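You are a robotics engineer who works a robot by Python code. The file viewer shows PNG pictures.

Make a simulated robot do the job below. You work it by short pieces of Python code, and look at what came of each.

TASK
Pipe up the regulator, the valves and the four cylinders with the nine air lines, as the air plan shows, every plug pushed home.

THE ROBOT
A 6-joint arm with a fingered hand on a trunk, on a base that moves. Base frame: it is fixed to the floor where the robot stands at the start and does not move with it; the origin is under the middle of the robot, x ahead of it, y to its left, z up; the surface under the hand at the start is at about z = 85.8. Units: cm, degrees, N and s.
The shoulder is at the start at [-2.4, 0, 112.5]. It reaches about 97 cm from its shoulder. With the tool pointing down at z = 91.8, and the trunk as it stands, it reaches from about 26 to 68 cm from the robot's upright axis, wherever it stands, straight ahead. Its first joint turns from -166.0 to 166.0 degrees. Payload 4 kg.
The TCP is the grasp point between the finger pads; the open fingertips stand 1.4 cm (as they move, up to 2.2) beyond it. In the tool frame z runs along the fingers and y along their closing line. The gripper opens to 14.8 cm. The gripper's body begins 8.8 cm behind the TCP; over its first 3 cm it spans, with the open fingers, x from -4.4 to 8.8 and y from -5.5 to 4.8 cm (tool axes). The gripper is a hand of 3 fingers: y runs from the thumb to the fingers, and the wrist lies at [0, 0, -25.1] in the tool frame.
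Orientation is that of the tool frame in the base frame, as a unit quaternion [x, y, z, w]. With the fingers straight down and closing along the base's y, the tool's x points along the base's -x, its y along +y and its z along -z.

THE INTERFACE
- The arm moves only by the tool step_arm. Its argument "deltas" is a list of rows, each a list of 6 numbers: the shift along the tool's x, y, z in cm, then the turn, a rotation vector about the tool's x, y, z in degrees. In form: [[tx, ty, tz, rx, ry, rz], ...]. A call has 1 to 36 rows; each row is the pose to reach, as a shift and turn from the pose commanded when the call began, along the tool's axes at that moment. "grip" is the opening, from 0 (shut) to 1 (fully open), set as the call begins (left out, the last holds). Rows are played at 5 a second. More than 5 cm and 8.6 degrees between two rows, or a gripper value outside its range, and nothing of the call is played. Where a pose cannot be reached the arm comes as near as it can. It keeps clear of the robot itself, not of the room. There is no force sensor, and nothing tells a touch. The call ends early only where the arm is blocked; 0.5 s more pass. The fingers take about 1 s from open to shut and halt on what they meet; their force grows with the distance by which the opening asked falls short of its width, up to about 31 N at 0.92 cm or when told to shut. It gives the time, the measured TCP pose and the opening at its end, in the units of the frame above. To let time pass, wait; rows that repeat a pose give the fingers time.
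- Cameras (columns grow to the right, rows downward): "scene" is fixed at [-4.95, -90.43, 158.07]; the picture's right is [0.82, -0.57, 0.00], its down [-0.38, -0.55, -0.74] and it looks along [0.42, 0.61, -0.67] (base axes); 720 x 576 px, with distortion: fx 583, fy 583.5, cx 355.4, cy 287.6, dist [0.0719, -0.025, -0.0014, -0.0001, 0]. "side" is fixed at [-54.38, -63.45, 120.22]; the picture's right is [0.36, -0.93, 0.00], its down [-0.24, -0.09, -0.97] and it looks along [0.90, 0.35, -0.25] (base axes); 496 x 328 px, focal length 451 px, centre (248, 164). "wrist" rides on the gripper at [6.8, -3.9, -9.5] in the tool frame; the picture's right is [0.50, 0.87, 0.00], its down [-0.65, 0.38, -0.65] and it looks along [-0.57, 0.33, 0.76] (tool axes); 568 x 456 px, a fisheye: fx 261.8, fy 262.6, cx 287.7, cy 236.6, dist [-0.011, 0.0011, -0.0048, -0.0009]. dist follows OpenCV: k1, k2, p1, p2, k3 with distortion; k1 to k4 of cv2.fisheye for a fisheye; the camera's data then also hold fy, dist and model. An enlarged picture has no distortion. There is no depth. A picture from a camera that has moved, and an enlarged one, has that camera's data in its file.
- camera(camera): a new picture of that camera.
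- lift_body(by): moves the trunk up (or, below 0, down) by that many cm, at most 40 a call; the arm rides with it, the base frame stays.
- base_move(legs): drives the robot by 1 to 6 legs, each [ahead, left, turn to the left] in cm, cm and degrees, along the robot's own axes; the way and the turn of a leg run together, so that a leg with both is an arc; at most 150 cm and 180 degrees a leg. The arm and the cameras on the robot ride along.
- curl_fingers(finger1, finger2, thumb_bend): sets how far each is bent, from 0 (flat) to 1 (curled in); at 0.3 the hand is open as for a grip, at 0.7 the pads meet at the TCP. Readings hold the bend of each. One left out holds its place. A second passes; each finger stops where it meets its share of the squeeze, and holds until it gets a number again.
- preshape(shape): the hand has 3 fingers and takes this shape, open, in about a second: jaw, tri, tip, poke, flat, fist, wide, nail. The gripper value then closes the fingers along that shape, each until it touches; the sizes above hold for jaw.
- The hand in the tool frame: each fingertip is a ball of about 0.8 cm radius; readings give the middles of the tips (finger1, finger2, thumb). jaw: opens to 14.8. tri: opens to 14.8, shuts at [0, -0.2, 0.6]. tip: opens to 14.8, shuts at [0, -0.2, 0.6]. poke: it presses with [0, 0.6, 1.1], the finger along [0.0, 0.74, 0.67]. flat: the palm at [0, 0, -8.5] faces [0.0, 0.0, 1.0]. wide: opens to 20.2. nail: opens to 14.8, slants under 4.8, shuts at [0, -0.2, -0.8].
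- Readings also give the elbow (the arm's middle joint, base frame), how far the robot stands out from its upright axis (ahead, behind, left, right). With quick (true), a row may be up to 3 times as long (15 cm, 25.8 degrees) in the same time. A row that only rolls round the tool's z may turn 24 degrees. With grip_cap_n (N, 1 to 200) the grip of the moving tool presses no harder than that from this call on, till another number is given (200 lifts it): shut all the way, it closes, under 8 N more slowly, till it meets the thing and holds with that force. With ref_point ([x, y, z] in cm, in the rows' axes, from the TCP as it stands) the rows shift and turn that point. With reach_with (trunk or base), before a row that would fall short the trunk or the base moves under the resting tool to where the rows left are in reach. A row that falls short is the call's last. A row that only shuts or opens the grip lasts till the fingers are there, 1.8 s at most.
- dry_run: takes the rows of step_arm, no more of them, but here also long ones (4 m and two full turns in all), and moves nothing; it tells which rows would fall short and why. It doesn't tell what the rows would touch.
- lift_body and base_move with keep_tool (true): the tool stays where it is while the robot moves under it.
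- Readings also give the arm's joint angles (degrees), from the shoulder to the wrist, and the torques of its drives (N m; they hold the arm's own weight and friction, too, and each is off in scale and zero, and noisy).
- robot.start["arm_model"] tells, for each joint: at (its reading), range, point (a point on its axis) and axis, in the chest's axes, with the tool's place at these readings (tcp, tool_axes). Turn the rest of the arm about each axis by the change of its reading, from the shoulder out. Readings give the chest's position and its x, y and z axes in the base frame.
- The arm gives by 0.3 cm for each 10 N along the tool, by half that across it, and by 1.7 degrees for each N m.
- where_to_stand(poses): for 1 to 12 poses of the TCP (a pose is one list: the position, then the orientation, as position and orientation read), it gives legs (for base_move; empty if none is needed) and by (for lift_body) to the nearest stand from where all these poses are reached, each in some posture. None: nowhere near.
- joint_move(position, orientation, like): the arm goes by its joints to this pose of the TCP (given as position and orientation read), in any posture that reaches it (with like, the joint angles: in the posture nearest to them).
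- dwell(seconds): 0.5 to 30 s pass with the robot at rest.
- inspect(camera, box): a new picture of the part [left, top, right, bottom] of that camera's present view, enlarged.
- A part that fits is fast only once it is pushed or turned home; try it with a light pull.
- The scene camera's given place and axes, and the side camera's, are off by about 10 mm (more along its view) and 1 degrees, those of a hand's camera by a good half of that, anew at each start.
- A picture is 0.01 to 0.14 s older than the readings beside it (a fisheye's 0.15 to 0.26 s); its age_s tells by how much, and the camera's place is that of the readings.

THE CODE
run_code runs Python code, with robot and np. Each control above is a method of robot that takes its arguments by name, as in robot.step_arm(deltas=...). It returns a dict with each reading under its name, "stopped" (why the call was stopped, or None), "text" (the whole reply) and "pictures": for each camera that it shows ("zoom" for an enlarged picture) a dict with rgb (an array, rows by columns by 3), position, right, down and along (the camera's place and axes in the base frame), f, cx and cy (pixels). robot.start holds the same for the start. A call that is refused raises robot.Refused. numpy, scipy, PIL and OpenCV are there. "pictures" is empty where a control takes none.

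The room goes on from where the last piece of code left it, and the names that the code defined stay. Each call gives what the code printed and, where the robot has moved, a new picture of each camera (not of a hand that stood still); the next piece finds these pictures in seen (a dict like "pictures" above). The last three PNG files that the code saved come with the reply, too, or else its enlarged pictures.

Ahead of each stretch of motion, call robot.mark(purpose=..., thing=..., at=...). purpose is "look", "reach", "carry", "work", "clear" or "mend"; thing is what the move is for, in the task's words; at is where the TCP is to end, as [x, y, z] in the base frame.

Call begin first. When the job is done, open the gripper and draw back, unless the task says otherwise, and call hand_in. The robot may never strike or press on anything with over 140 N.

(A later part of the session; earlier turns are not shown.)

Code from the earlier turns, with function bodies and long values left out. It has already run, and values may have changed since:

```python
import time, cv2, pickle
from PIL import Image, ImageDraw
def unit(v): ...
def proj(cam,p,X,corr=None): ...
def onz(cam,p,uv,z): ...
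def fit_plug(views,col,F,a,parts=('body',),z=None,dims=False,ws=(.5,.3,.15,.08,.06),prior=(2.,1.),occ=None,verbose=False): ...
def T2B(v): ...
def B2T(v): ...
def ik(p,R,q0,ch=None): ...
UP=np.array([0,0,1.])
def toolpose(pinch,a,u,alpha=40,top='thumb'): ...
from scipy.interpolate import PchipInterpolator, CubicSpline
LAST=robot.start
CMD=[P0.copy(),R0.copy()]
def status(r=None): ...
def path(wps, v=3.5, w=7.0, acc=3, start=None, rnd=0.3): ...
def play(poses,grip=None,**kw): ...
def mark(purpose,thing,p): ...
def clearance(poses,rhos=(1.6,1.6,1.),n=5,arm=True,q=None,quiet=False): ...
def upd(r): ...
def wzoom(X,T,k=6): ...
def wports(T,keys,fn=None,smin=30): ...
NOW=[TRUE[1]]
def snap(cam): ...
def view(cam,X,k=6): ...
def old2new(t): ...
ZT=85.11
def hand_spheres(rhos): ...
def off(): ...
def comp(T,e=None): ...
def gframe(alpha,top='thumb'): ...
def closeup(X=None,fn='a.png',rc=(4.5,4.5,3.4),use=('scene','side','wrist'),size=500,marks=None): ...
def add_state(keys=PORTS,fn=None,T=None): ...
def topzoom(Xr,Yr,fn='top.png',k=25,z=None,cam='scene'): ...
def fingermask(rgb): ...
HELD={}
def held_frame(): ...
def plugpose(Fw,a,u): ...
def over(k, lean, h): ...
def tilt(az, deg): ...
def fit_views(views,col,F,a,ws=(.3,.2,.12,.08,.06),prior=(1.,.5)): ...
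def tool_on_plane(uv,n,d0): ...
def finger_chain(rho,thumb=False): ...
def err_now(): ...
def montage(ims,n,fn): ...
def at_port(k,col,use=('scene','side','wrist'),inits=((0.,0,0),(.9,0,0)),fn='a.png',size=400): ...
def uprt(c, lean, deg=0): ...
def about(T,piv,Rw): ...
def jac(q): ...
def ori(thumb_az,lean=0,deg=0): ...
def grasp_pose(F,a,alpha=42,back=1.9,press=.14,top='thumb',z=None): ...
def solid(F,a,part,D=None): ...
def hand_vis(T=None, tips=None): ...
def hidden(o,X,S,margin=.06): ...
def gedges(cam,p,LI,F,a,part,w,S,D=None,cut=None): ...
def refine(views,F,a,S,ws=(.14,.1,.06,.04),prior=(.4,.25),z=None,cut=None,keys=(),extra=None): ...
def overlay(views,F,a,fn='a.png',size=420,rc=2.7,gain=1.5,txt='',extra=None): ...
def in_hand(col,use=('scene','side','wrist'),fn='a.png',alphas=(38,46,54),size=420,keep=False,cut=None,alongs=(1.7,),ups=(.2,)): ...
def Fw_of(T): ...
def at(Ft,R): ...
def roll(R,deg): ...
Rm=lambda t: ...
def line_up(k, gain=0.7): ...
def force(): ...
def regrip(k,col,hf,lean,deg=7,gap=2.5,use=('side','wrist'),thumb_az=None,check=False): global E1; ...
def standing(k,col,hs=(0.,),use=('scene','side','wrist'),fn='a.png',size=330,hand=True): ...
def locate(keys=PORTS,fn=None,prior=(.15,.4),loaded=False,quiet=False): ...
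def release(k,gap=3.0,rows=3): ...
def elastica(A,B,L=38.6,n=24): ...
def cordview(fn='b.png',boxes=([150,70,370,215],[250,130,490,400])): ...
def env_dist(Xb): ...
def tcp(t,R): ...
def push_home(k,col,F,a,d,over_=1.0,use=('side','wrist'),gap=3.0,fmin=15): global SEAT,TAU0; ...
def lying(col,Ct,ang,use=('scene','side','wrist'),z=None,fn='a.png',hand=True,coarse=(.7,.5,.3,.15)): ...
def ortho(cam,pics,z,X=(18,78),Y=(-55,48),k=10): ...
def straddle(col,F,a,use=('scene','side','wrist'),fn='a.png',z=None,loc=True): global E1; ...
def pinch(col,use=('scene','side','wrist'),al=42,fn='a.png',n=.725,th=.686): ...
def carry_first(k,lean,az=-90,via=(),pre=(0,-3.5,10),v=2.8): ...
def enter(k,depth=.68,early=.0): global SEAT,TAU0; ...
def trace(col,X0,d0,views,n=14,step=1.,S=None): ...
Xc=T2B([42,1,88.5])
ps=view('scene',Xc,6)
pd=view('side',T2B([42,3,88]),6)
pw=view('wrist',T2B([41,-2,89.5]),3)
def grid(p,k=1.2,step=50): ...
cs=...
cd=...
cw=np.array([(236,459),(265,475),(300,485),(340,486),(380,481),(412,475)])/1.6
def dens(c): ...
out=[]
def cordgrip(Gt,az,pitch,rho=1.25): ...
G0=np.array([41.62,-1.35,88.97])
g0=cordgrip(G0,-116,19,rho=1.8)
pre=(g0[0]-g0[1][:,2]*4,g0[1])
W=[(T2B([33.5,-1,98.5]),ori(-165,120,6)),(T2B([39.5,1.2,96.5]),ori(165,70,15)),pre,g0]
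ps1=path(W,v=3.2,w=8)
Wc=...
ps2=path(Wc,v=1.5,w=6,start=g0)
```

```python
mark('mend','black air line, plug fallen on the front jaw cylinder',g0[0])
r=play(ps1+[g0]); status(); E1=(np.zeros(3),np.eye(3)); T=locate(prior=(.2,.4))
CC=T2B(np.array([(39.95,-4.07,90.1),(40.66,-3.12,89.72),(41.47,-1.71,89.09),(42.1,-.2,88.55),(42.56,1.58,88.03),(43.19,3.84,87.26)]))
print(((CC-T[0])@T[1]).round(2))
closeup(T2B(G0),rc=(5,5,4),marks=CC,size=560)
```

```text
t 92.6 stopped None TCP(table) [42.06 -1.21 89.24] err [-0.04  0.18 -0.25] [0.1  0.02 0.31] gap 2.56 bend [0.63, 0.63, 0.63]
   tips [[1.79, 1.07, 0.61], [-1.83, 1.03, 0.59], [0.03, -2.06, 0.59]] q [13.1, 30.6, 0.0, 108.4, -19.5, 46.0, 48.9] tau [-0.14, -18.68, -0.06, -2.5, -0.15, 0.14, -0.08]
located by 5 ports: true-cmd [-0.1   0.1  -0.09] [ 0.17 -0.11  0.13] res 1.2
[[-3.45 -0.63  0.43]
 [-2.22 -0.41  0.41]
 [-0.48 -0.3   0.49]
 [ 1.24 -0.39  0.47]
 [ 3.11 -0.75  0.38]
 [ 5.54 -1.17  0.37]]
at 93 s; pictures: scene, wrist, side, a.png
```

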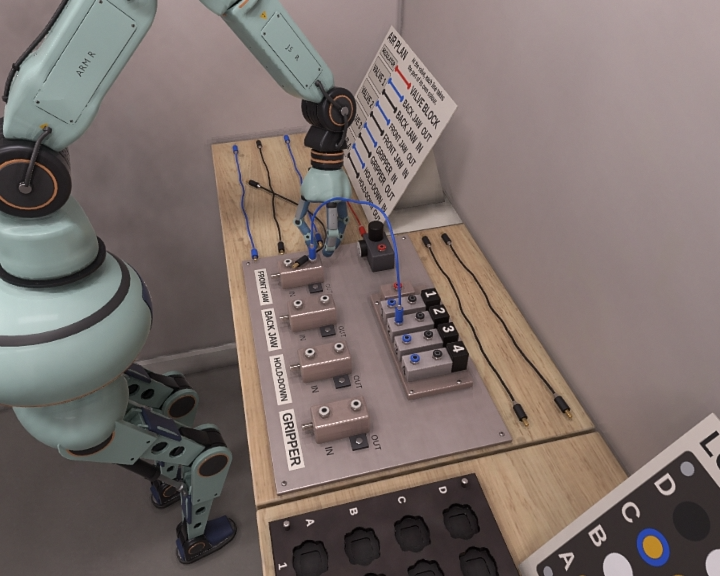

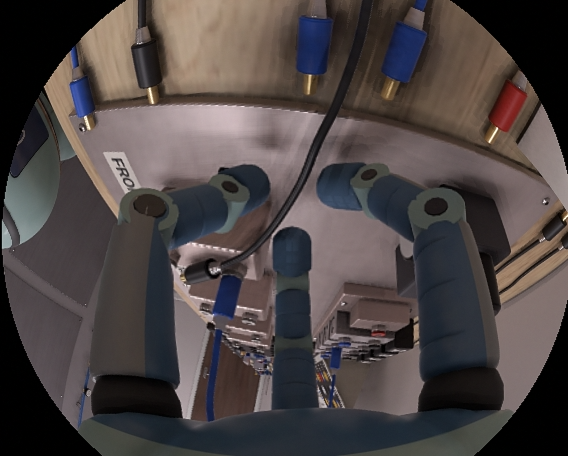

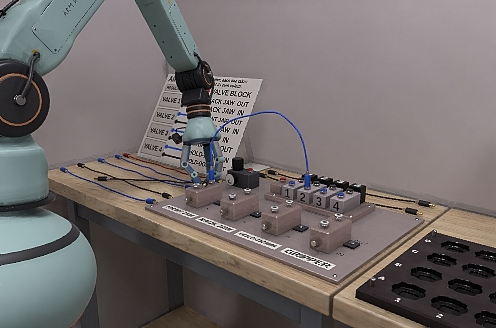

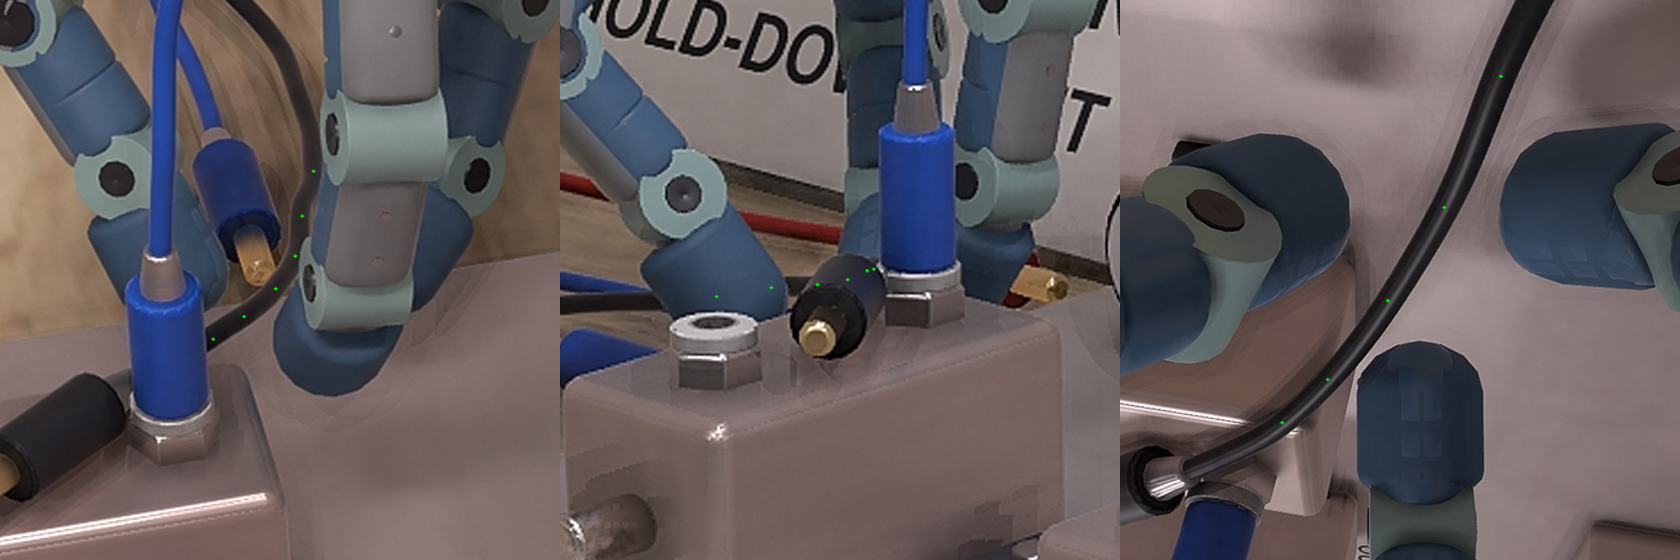

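```python
r=play([g0]*2,grip=.72/14.8); status(); T=locate(prior=(.2,.4))
closeup(T2B(G0),rc=(6,5,4.5),marks=CC,size=560)
```

```text
t 94.1 stopped None TCP(table) [42.06 -1.21 89.26] err [-0.04  0.18 -0.23] [0.1  0.02 0.31] gap 0.94 bend [0.71, 0.71, 0.68]
   tips [[0.74, 0.42, 0.26], [-0.5, 0.41, 0.36], [-0.03, -0.86, 0.42]] q [13.1, 30.6, 0.0, 108.4, -19.5, 46.0, 48.9] tau [-0.02, -18.55, -0.19, -3.05, -0.09, 0.23, -0.02]
located by 4 ports: true-cmd [-0.12  0.1  -0.12] [ 0.22 -0.15  0.18] res 1.5
at 94 s; pictures: scene, wrist, side, a.png
```

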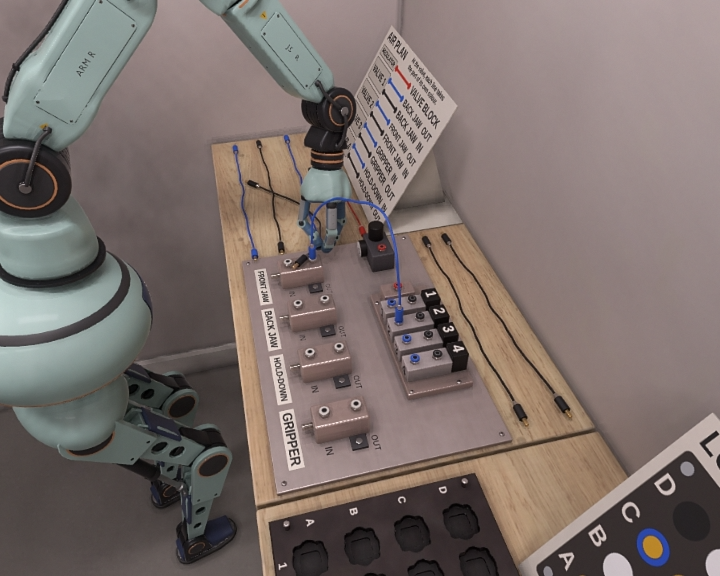

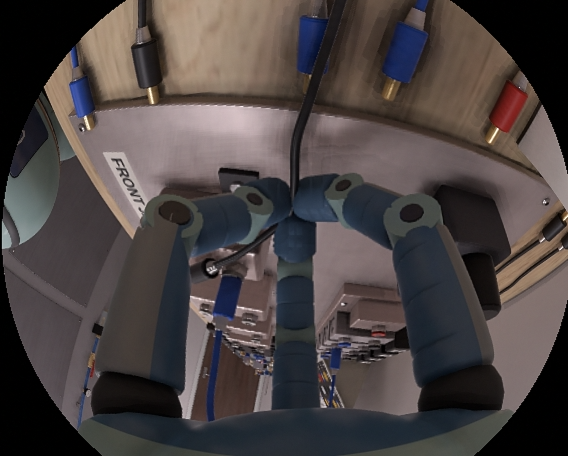

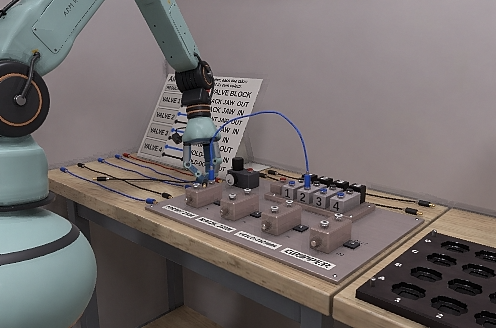

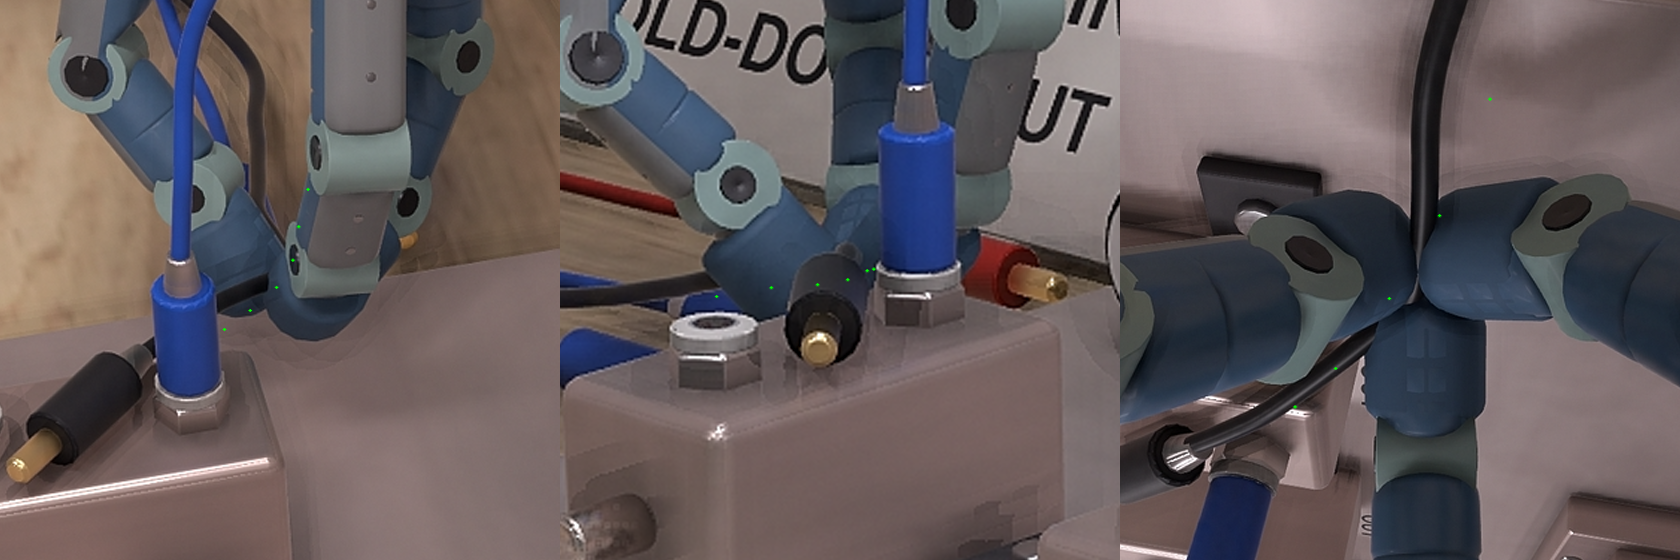

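```python
def cg(Gt,az,pitch): return cordgrip(Gt,az,pitch,rho=1.8)
Wc=[cg([42.1,-.6,90.1],-116,20),cg([43.8,1.8,91.0],-113,19),cg([44.6,4.2,91.3],-100,17)]
ps2=path(Wc,v=1.3,w=6); clearance(ps2,(1.,1.,1.),n=4)
mark('mend','black air line, lay its plug on the board',Wc[-1][0])
r=play(ps2+[Wc[-1]]); status(); T=locate(prior=(.2,.4))
closeup(T2B([41,-1,90.5]),rc=(8,8,8),size=580)
```

```text
9 rows; clear: [(1.04, 'FJ', 'f1_2', 0), (2.21, 'board', 'f0_0', 0), (2.67, 'reg', 'f0_6', 0), (2.91, 'table', 'f0_0', 0)]
   ik err 0.00 qmin [  7.  29.   0. 103. -20.  47.  39.] qmax [ 13.  31.   0. 108. -18.  52.  49.] max step 3.0 end [  7.  29.   0. 104. -20.  48.  39.]
t 96.3 stopped None TCP(table) [45.05  4.34 91.82] err [-0.02  0.06 -0.01] [ 0.09  0.17 -0.01] gap 0.52 bend [0.69, 0.7, 0.68]
   tips [[0.87, 0.63, 0.63], [-0.67, 0.63, 0.52], [-0.05, -1.18, 0.6]] q [7.0, 29.2, 0.0, 104.2, -19.6, 47.9, 38.5] tau [-0.85, -19.0, -0.04, -3.38, -0.13, 0.11, -0.03]
located by 4 ports: true-cmd [-0.13  0.07  0.1 ] [ 0.31 -0.17  0.09] res 3.6
at 98 s; pictures: scene, wrist, side, a.png
```

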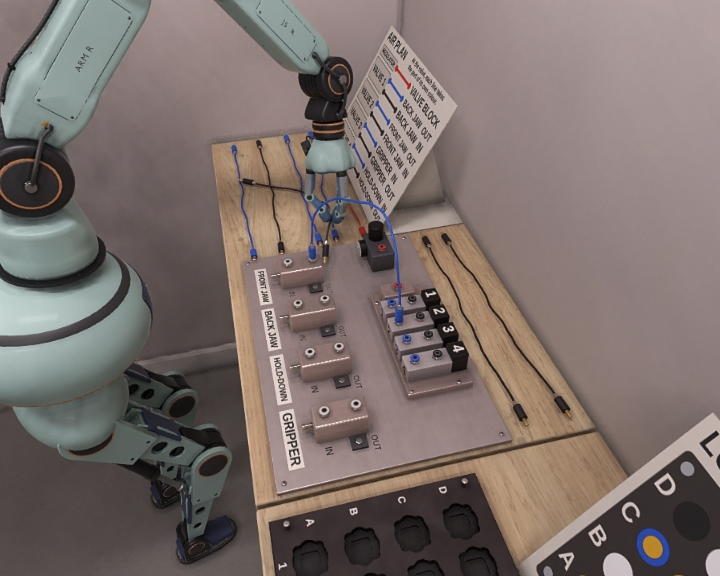

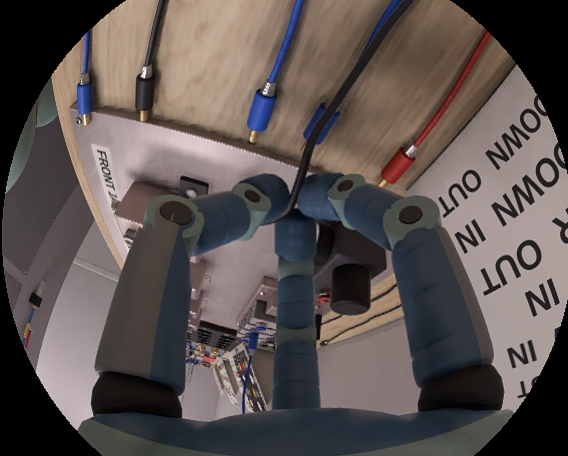

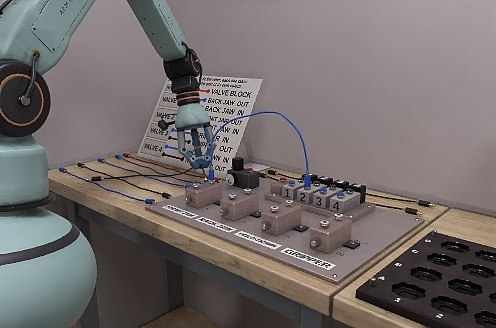

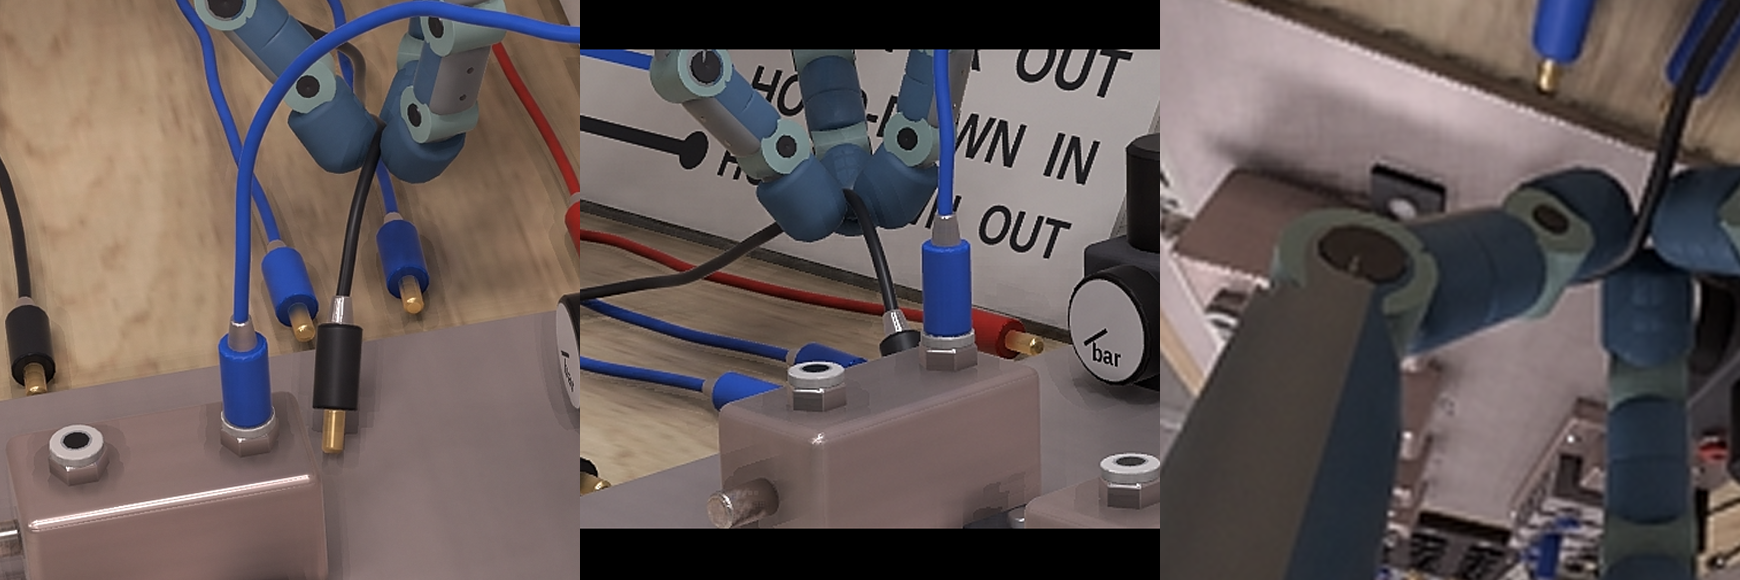

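```python
views=[(cam,view(cam,T2B([42,-2,87.5]),6)) for cam in('scene','side')]
best=None
for z in(86.8,87.6,88.4):
    d=unit(T2B([-.33,-.78,-.53])); pz=views[0][1]
    # face of the barrel in the scene view
    F0=T2B([42,-2.8,z]); F0=onz('scene',pz,proj('scene',pz,T2B([42.0,-2.9,87.0]))[0],z).reshape(3)
    F,a,inf=fit_plug(views,'k',F0,d,parts=('body','pin'),ws=(.8,.5,.3,.15)); F,a,inf=refine(views,F,a,hand_vis())
    print(B2T(F).round(2),B2T(a).round(2),inf['score'],inf['n'])
    if best is None or inf['score']>best[0]: best=(inf['score'],F,a)
overlay(views,best[1],best[2],'a.png',size=500,rc=4)
topzoom((22,56),(-12,40),'top.png',k=22)
```

```text
[41.77 -1.96 86.87] [-0.24 -0.58 -0.78] 109.8282683162603 [62, 34, 14, 20, 0, 11]
[41.6  -3.05 87.8 ] [-0.25 -0.58 -0.78] 83.21307179875969 [62, 34, 14, 20, 0, 8]
[41.42 -4.18 88.75] [-0.26 -0.63 -0.73] 84.21652717622482 [62, 34, 14, 46, 0, 5]
at 104 s; pictures: a.png, top.png
```

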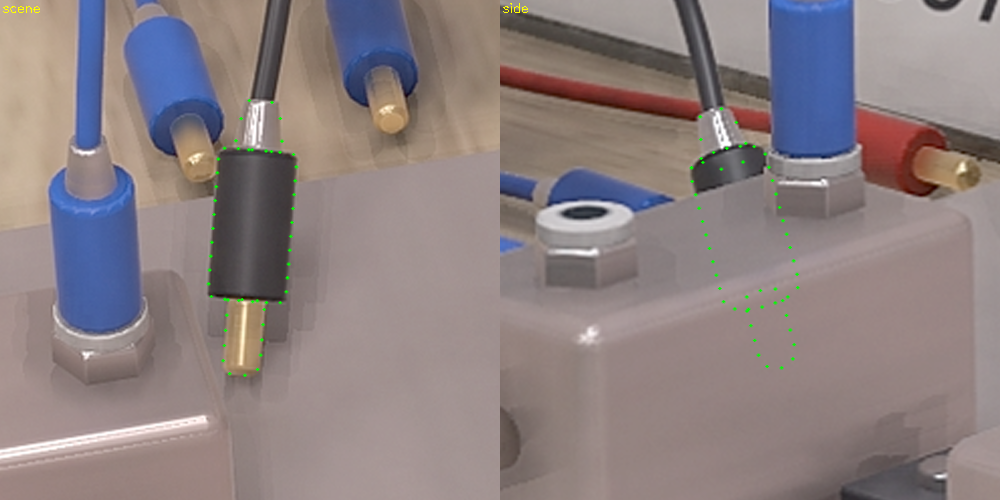

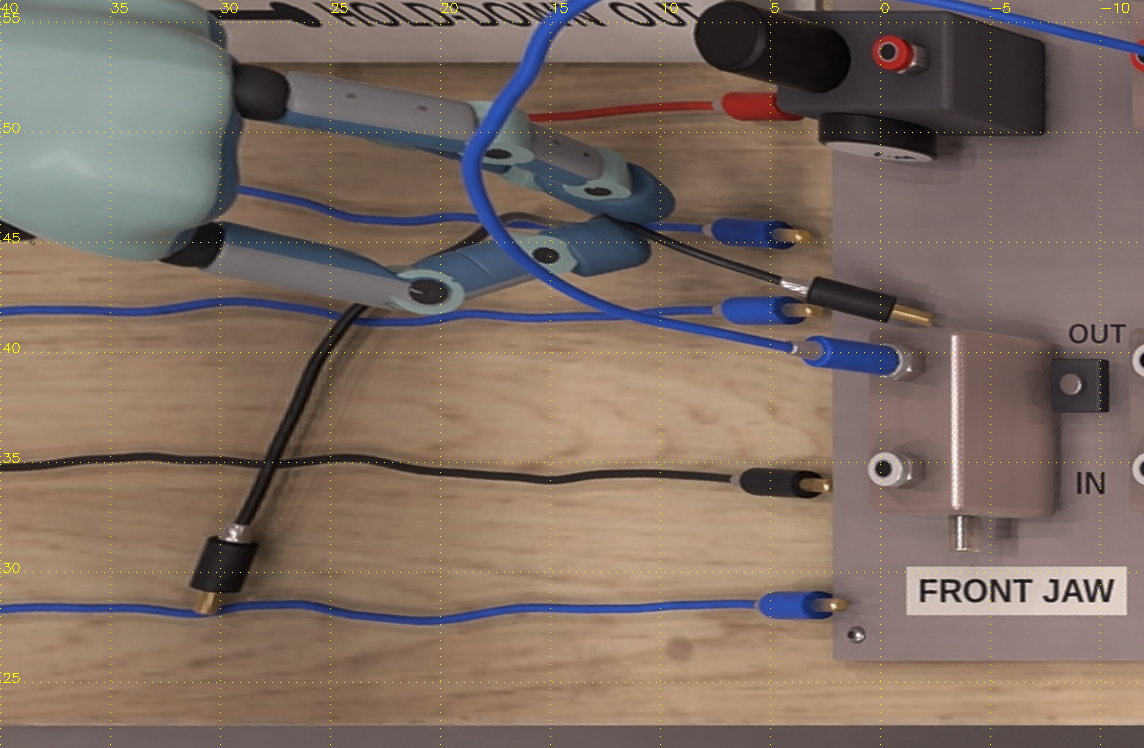

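```python
Wc=[cg([44.4,3.6,92.3],-93,17),cg([44.0,2.2,92.2],-78,17),cg([43.9,2.9,90.2],-77,13),cg([43.8,4.0,87.9],-77,6)]
ps2=path(Wc,v=1.3,w=6); clearance(ps2,(1.8,1.8,1.8),n=4)
mark('mend','black air line, lay its plug on the board',Wc[-1][0])
r=play(ps2+[Wc[-1]]); status(); T=locate(prior=(.2,.4))
closeup(T2B([43.5,-1,87]),rc=(7,7,7),size=580)
```

```text
11 rows; clear: [(1.54, 'board', 'f1_0', 10), (1.7, 'reg', 'f1_5', 9), (1.78, 'table', 'f0_0', 10), (3.33, 'knob', 'f1_8', 8)]
   ik err 0.00 qmin [  7.  25.   0. 104. -25.  32.   4.] qmax [ 12.  29.   0. 112.  -8.  48.  38.] max step 5.0 end [ 12.  28.   0. 112.  -8.  32.   4.]
t 106.1 stopped None TCP(table) [44.2  4.3 88.4] err [-0.02  0.14 -0.05] [0.02 0.16 0.08] gap 0.52 bend [0.69, 0.7, 0.68]
   tips [[0.87, 0.63, 0.63], [-0.67, 0.63, 0.52], [-0.05, -1.18, 0.6]] q [11.6, 28.4, 0.0, 112.0, -8.5, 32.2, 3.7] tau [-0.02, -18.5, 0.01, -2.93, 0.04, 0.03, -0.09]
located by 3 ports: true-cmd [-0.01  0.11  0.11] [ 0.03  0.03 -0.07] res 0.1
at 108 s; pictures: scene, wrist, side, a.png
```

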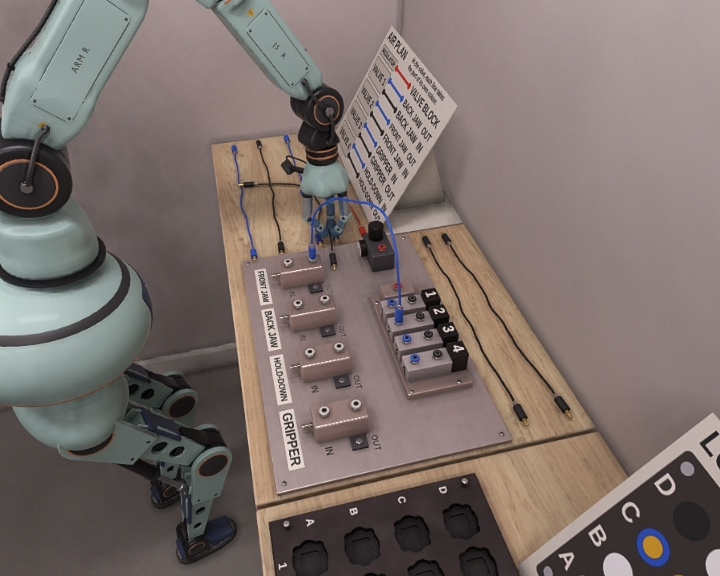

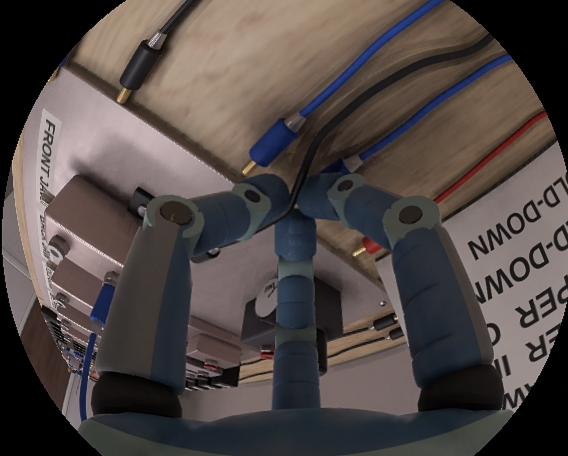

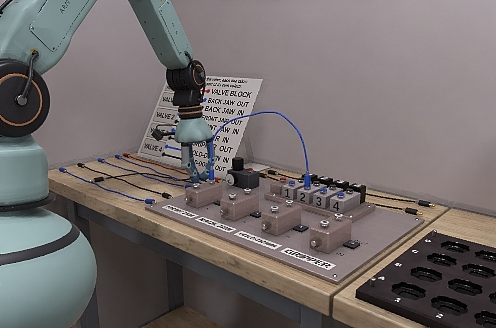

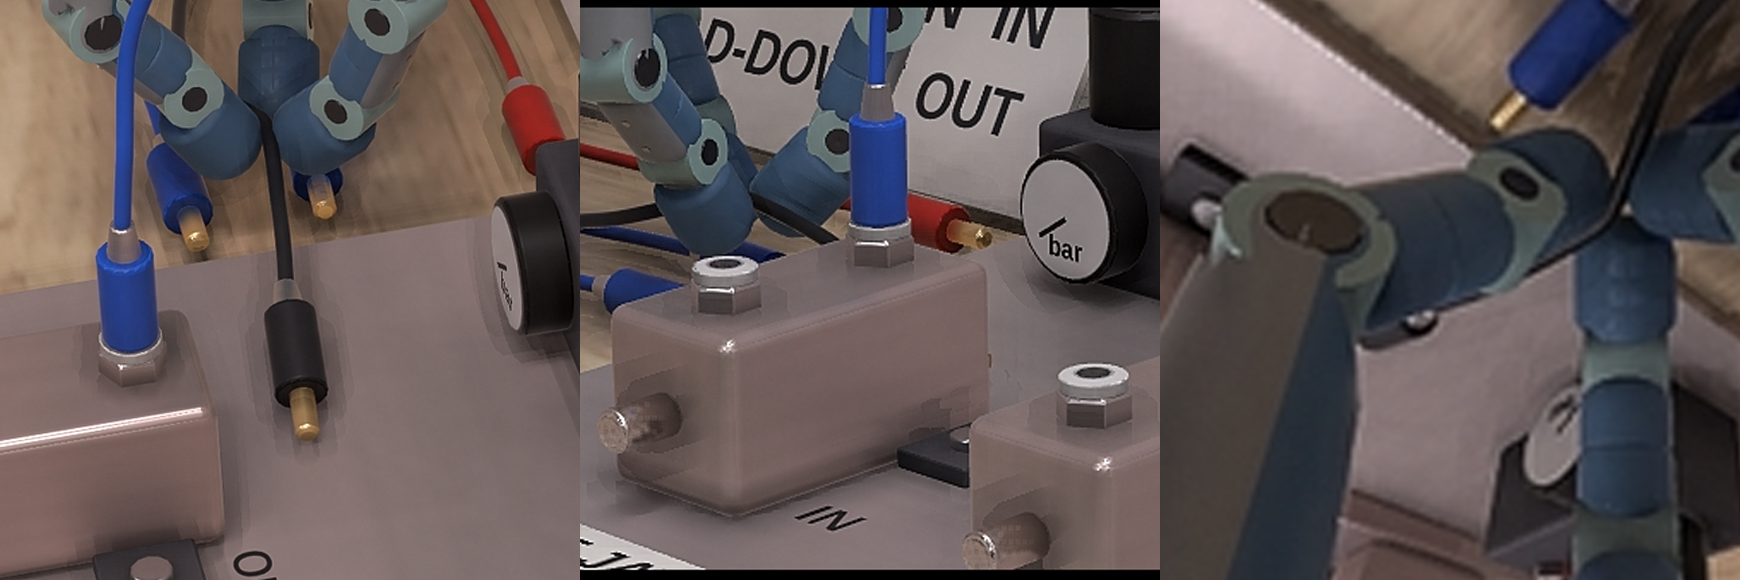

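```python
ZB=ZT+.7
F,a=lying('k',(43.0,-3.0),-95,use=('scene',),z=ZB+.7,fn=None)
gp=grasp_pose(F,a,alpha=44,back=1.7,press=.25,z=ZB); hov=(gp[0]+T2B([0,1.0,2.6]),gp[1])
p0=CMD[0].copy()
ps=[(p0,CMD[1].copy())]*2+path([(p0+T2B([0,-.3,2.2]),ori(-175,95,10)),(p0+T2B([-.3,-2.5,3.2]),ori(-130,90,28)),hov],v=2.2,w=8)
clearance(ps,(2.05,)*3,n=5); clearance([gp],(2.05,)*3,n=5)
mark('mend','black air line, take its plug again',gp[0])
r=play(ps+[hov],grip=2.5/14.8); status(); T=locate(prior=(.2,.4))
F,a=lying('k',B2T(F-a*1.2)[:2],-95,use=('scene','wrist'),z=ZB+.63)
```

```text
front [43.1 -4.  86.5] dir -96.0 [61, 18, 2] score 55
18 rows; clear: [(0.86, 'reg', 'f1_4', 15), (1.51, 'board', 'f1_0', 1), (1.75, 'table', 'f0_0', 0), (1.84, 'FJ', 'f2_0', 17), (3.24, 'knob', 'f1_8', 1)]
   ik err 0.00 qmin [  1.  27.   0. 103. -46.  32. -30.] qmax [ 12.  39.   0. 112.  -8.  64.  17.] max step 6.0 end [  1.  39.   0. 103. -46.  64. -30.]
1 rows; clear: [(-0.4, 'board', 'f0_0', 0), (0.3, 'table', 'f0_0', 0), (0.44, 'reg', 'f1_5', 0), (1.47, 'FJ', 'f0_0', 0), (3.13, 'knob', 'f1_5', 0)]
   ik err 0.00 qmin [  2.  42.   0. 103. -48.  61. -28.] qmax [  2.  42.   0. 103. -48.  61. -28.] max step 0 end [  2.  42.   0. 103. -48.  61. -28.]
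t 115.2 stopped None TCP(table) [43.34 -1.4  89.93] err [ 0.08  0.04 -0.04] [ 0.12 -0.21 -0.09] gap 2.57 bend [0.63, 0.63, 0.63]
   tips [[1.69, 0.99, 0.59], [-1.75, 1.14, 0.6], [0.1, -1.97, 0.58]] q [0.9, 39.3, 0.0, 103.1, -45.9, 63.6, -29.9] tau [-0.77, -20.01, -0.31, -2.9, -0.34, 0.67, 0.01]
located by 9 ports: true-cmd [-0.07  0.08  0.05] [ 0.09 -0.24 -0.26] res 4.5
front [42.86 -4.67 86.49] dir -105.3 [57, 19, 2, 47, 29, 6] score 80
at 116 s; pictures: scene, wrist, side, a.png
```

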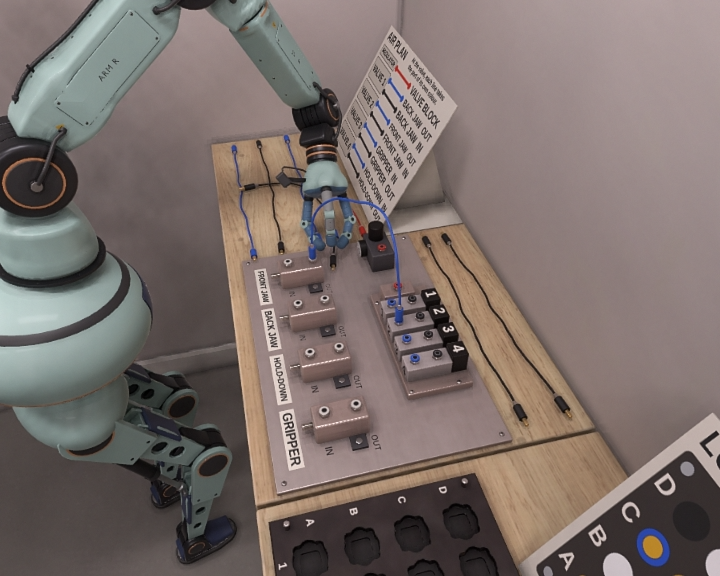

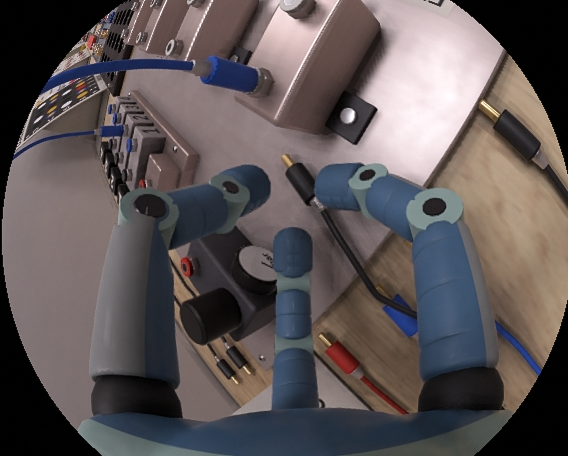

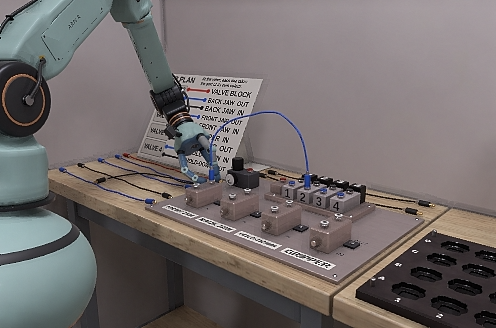

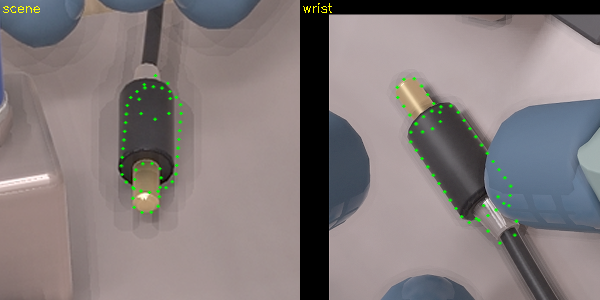

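```python
views=[(cam,view(cam,F-a*1.2,6 if cam!='wrist' else 5)) for cam in('scene','wrist')]; S=hand_vis(); best=None
for pit in(0,10,20):
    a0=tilt(-103,pit)[0]; F1,a1,inf=refine(views,F+[0,0,.05],a0,S,ws=(.3,.2,.12,.07,.05))
    print(B2T(F1).round(2),B2T(a1).round(3),inf['n'],'%.0f'%inf['score'])
    if best is None or inf['score']>best[0]: best=(inf['score'],F1,a1)
_,F,a=best; overlay(views,F,a,'a.png',size=450,rc=3.4)
closeup(T2B([43.5,3,86.5]),rc=(8,9,8),size=580,fn='b.png')
```

```text
[42.82 -4.65 86.57] [-0.218 -0.973 -0.077] [61, 21, 4, 48, 28, 6] 153
[42.82 -4.65 86.57] [-0.22  -0.972 -0.081] [61, 21, 4, 48, 27, 6] 147
[42.82 -4.65 86.57] [-0.22  -0.972 -0.08 ] [61, 21, 4, 48, 27, 6] 146
at 116 s; pictures: a.png, b.png
```

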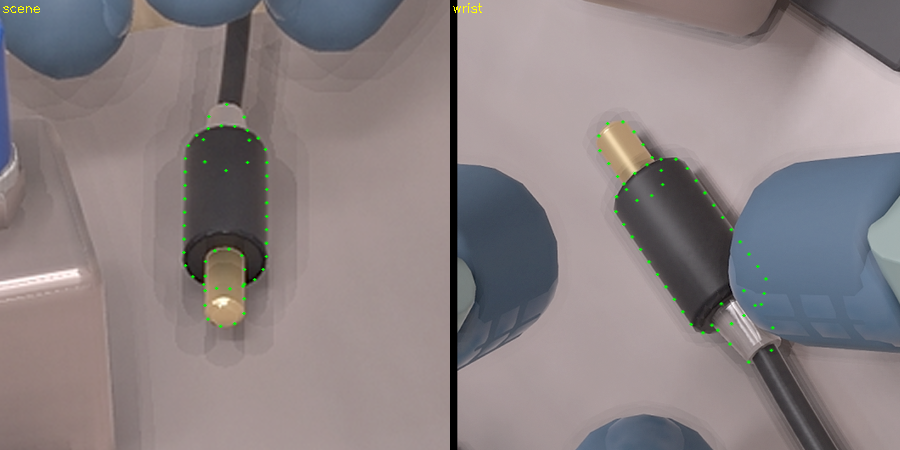

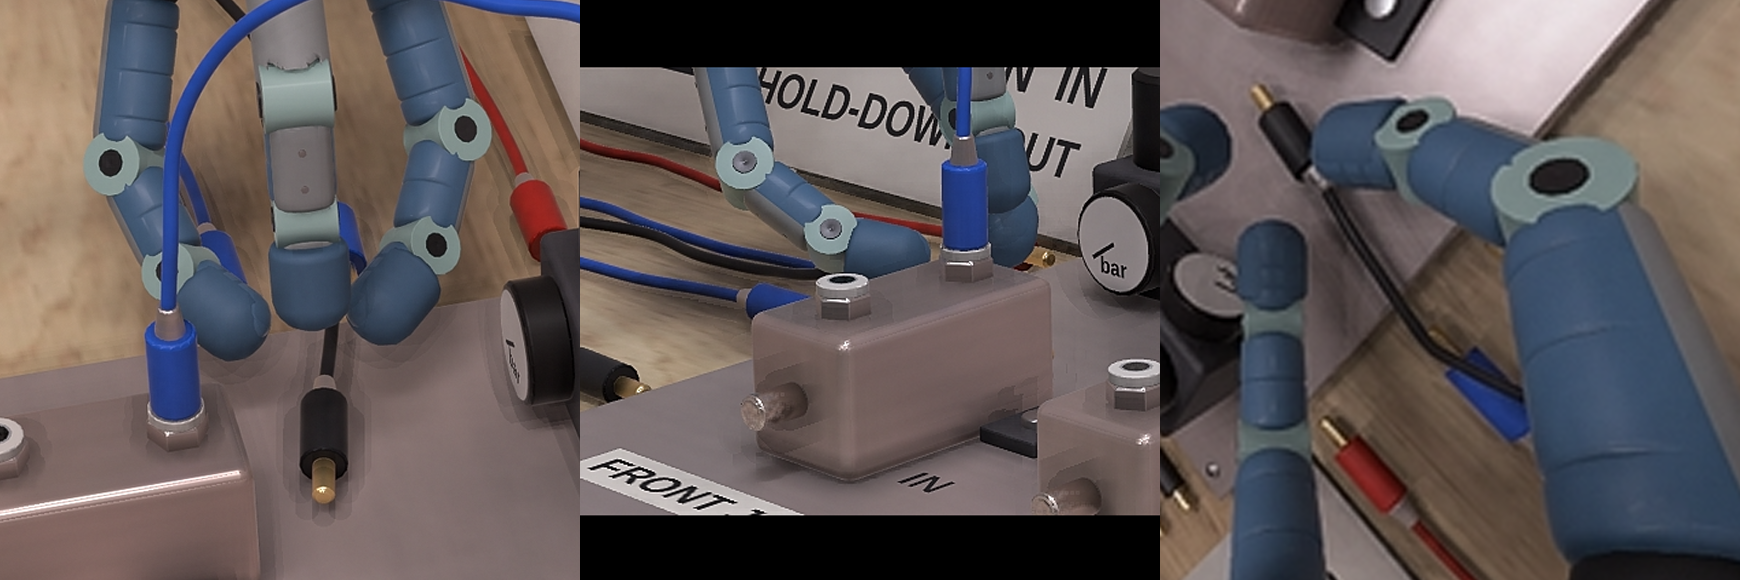

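```python
def gpose(F,a,alpha=42,back=1.62,up=-.03):
    x=unit(np.cross(a,UP)); u=np.cross(x,a); return toolpose(F-a*back+u*up,a,u,alpha)
gp=gpose(F,a,up=-.12); print('tip z',(gp[0]+gp[1]@[0,1.05,.6])[2])
e=err_now(); g=comp(gp,(e[0]*.7,np.eye(3)))
ps=path([(g[0]+T2B([0,.15,1.]),g[1]),g],v=1.3,w=6); clearance(ps,(2.05,)*3,n=5)
mark('mend','black air line, take its plug again',g[0])
r=play(ps+[g]); status(); T=locate(prior=(.2,.4))
def rel_tips(F,a):
    T=NOW[0]; tips=T[0]+np.array(LAST['fingertips'])@T[1].T; rel=tips-F; x=unit(np.cross(a,UP)); print('tips along',(rel@a).round(2),'side',(rel@x).round(2),'up',(rel@np.cross(x,a)).round(2),'z',tips[:,2].round(2)); return rel@a,rel@x
views=[(cam,view(cam,F-a*1.2,6 if cam!='wrist' else 4)) for cam in('scene','wrist')]
F,a,inf=refine(views,F,a,hand_vis(),ws=(.2,.12,.07),prior=(.15,.05)); print(B2T(F).round(2),B2T(a).round(3),inf['n'],inf['score']); rel_tips(F,a); overlay(views,F,a,'a.png',size=450,rc=3.6)
```

```text
tip z 86.41997119394638
6 rows; clear: [(-0.56, 'reg', 'f1_7', 5), (-0.21, 'board', 'f0_0', 5), (0.49, 'table', 'f0_0', 5), (0.91, 'FJ', 'f0_0', 5), (2.15, 'knob', 'f1_8', 5)]
   ik err 0.00 qmin [  1.  39.   0. 101. -46.  62. -30.] qmax [  5.  42.   0. 103. -42.  64. -30.] max step 2.0 end [  5.  42.   0. 101. -42.  62. -30.]
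t 117.7 stopped None TCP(table) [43.34 -3.25 87.6 ] err [0.16 0.05 0.05] [-0.18 -0.04  0.18] gap 2.58 bend [0.64, 0.64, 0.63]
   tips [[1.72, 0.86, 0.59], [-1.65, 0.96, 0.45], [0.1, -1.97, 0.58]] q [4.7, 42.0, 0.0, 100.9, -42.7, 61.9, -29.5] tau [0.51, -18.81, -0.43, -1.63, -0.15, 0.21, -0.03]
located by 4 ports: true-cmd [ 0.02 -0.02  0.2 ] [-0.15 -0.1   0.08] res 0.4
[42.82 -4.64 86.56] [-0.215 -0.974 -0.073] [24, 21, 0, 56, 25, 11] 110.79868630413932
tips along [-1.6  -1.76  0.29] side [ 1.63 -1.74  0.02] up [0.04 0.07 2.15] z [86.72 86.76 88.69]
at 118 s; pictures: scene, wrist, side, a.png
```

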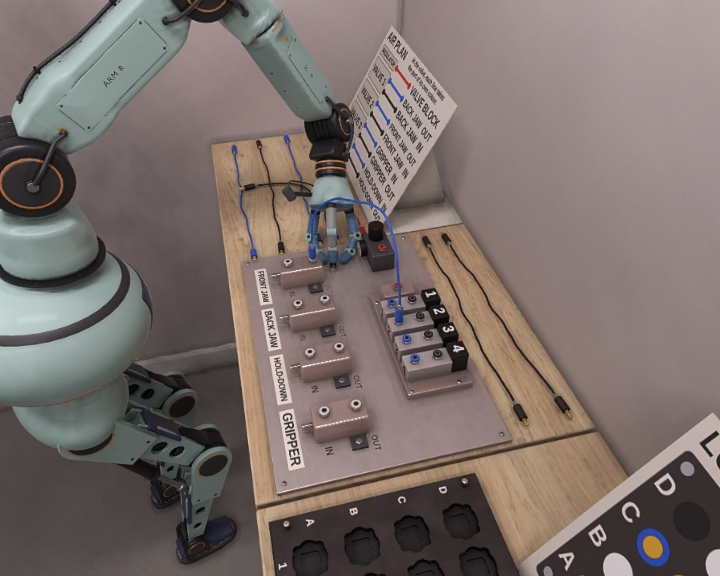

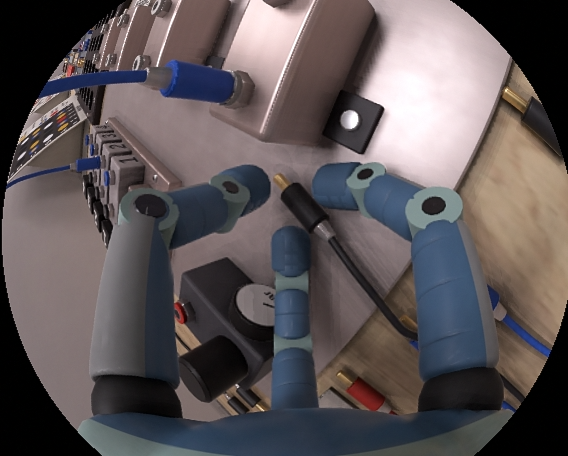

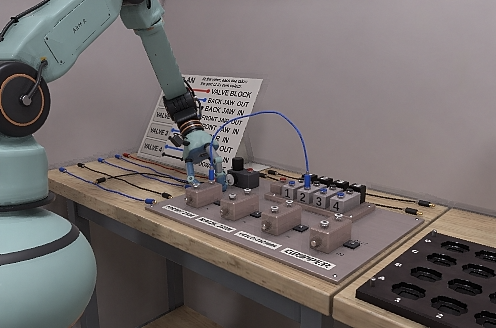

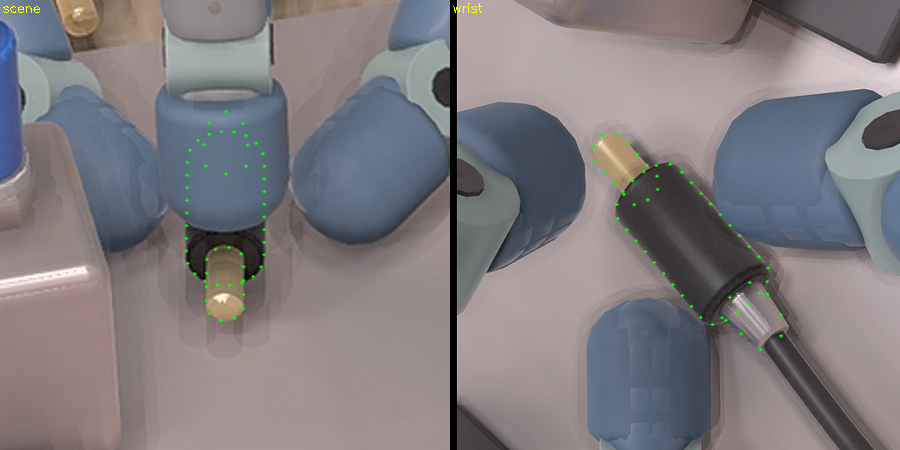

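```python
HELD['top']='thumb'
F,a=pinch('k',use=('scene','wrist'),n=.74,th=.686); status()
```

```text
tips [[1.42, 0.4, 0.62], [-0.61, 0.23, 0.34], [-0.03, -1.24, 0.56]] [0.66, 0.71, 0.68]
located by 6 ports: true-cmd [ 0.02 -0.09  0.05] [-0.16 -0.12 -0.03] res 0.6
in hand F [ 0.27 -0.47  1.78] a [-0.033 -0.656  0.754] alpha 41.0 [21, 21, 0, 9, 15, 12] score 70 | tips along [-1.48 -1.51 -0.4 ] up [0.11 0.42 1.38] side [ 1.1  -0.93 -0.31]
   world tip [42.38 -6.03 86.52] axis [-0.185 -0.978 -0.092]
t 118.6 stopped None TCP(table) [43.3  -3.37 87.5 ] err [ 0.11 -0.07 -0.05] [-0.07 -0.07  0.06] gap 0.7 bend [0.66, 0.71, 0.68]
   tips [[1.42, 0.4, 0.62], [-0.61, 0.23, 0.34], [-0.03, -1.24, 0.56]] q [4.8, 42.2, 0.0, 100.8, -42.7, 61.9, -29.4] tau [-0.25, -20.51, -0.07, -2.13, -0.24, 0.46, 0.0]
at 119 s; pictures: scene, wrist, side, a.png
```

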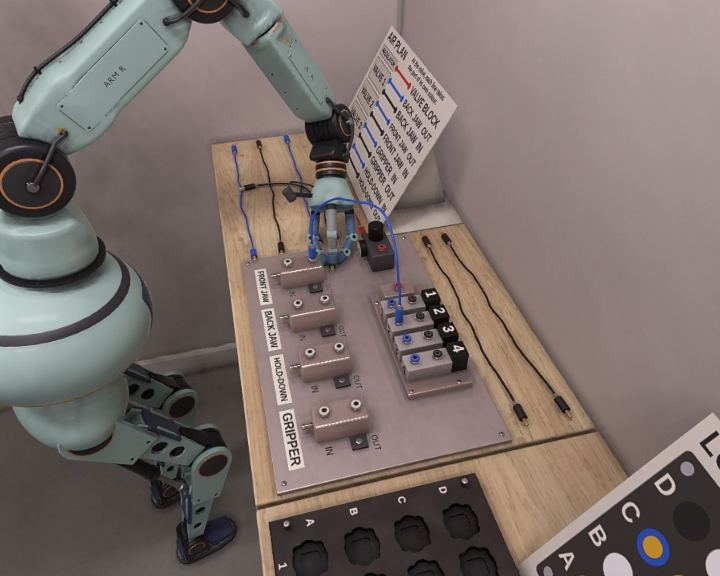

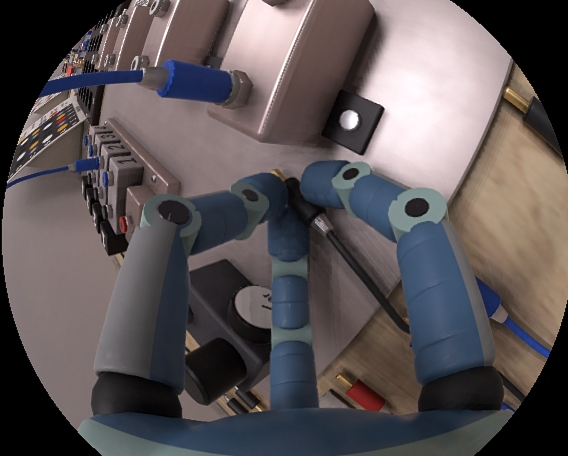

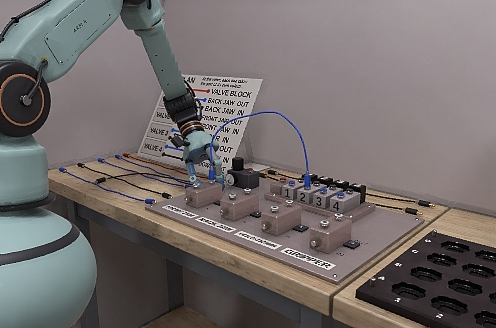

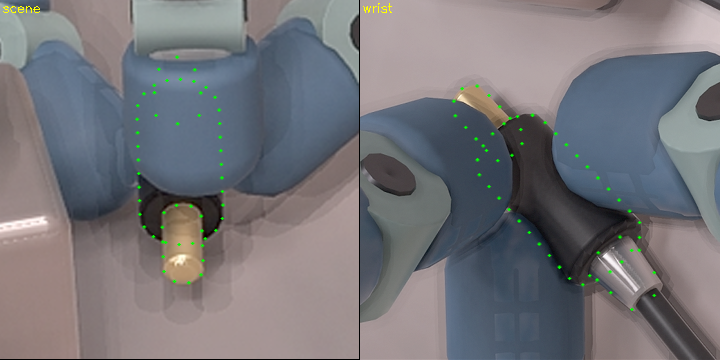

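```python
r=upd(robot.curl_fingers(finger1=.645,finger2=.645,thumb_bend=.64)); print(r['fingertips'],r['bend'])
r=upd(robot.curl_fingers(finger1=.70,finger2=.70)); print(r['fingertips'],r['bend']); T=locate(prior=(.2,.4))
F,a=in_hand('k',use=('scene','wrist'),alphas=(42,),alongs=(1.5,),ups=(0.,.25),size=420)
```

```text
[[1.28, 0.52, 0.8], [-2.02, 0.67, 0.67], [-0.02, -1.89, 0.61]] [0.66, 0.63, 0.64]
[[0.97, 0.48, 0.76], [-1.42, 0.59, 0.78], [-0.02, -1.89, 0.61]] [0.68, 0.65, 0.64]
located by 3 ports: true-cmd [ 0.   -0.02  0.21] [-0.35 -0.19  0.04] res 0.4
in hand F [-0.21 -0.49  2.19] a [ 0.048 -0.662  0.748] alpha 41.6 [27, 21, 0, 22, 14, 13] score 85 | tips along [-1.66 -1.83 -0.25] up [0.22 0.13 2.09] side [ 1.26 -1.13  0.2 ]
   world tip [42.67 -6.34 86.43] axis [-0.263 -0.961 -0.08 ]
at 124 s; pictures: scene, wrist, side, a.png
```

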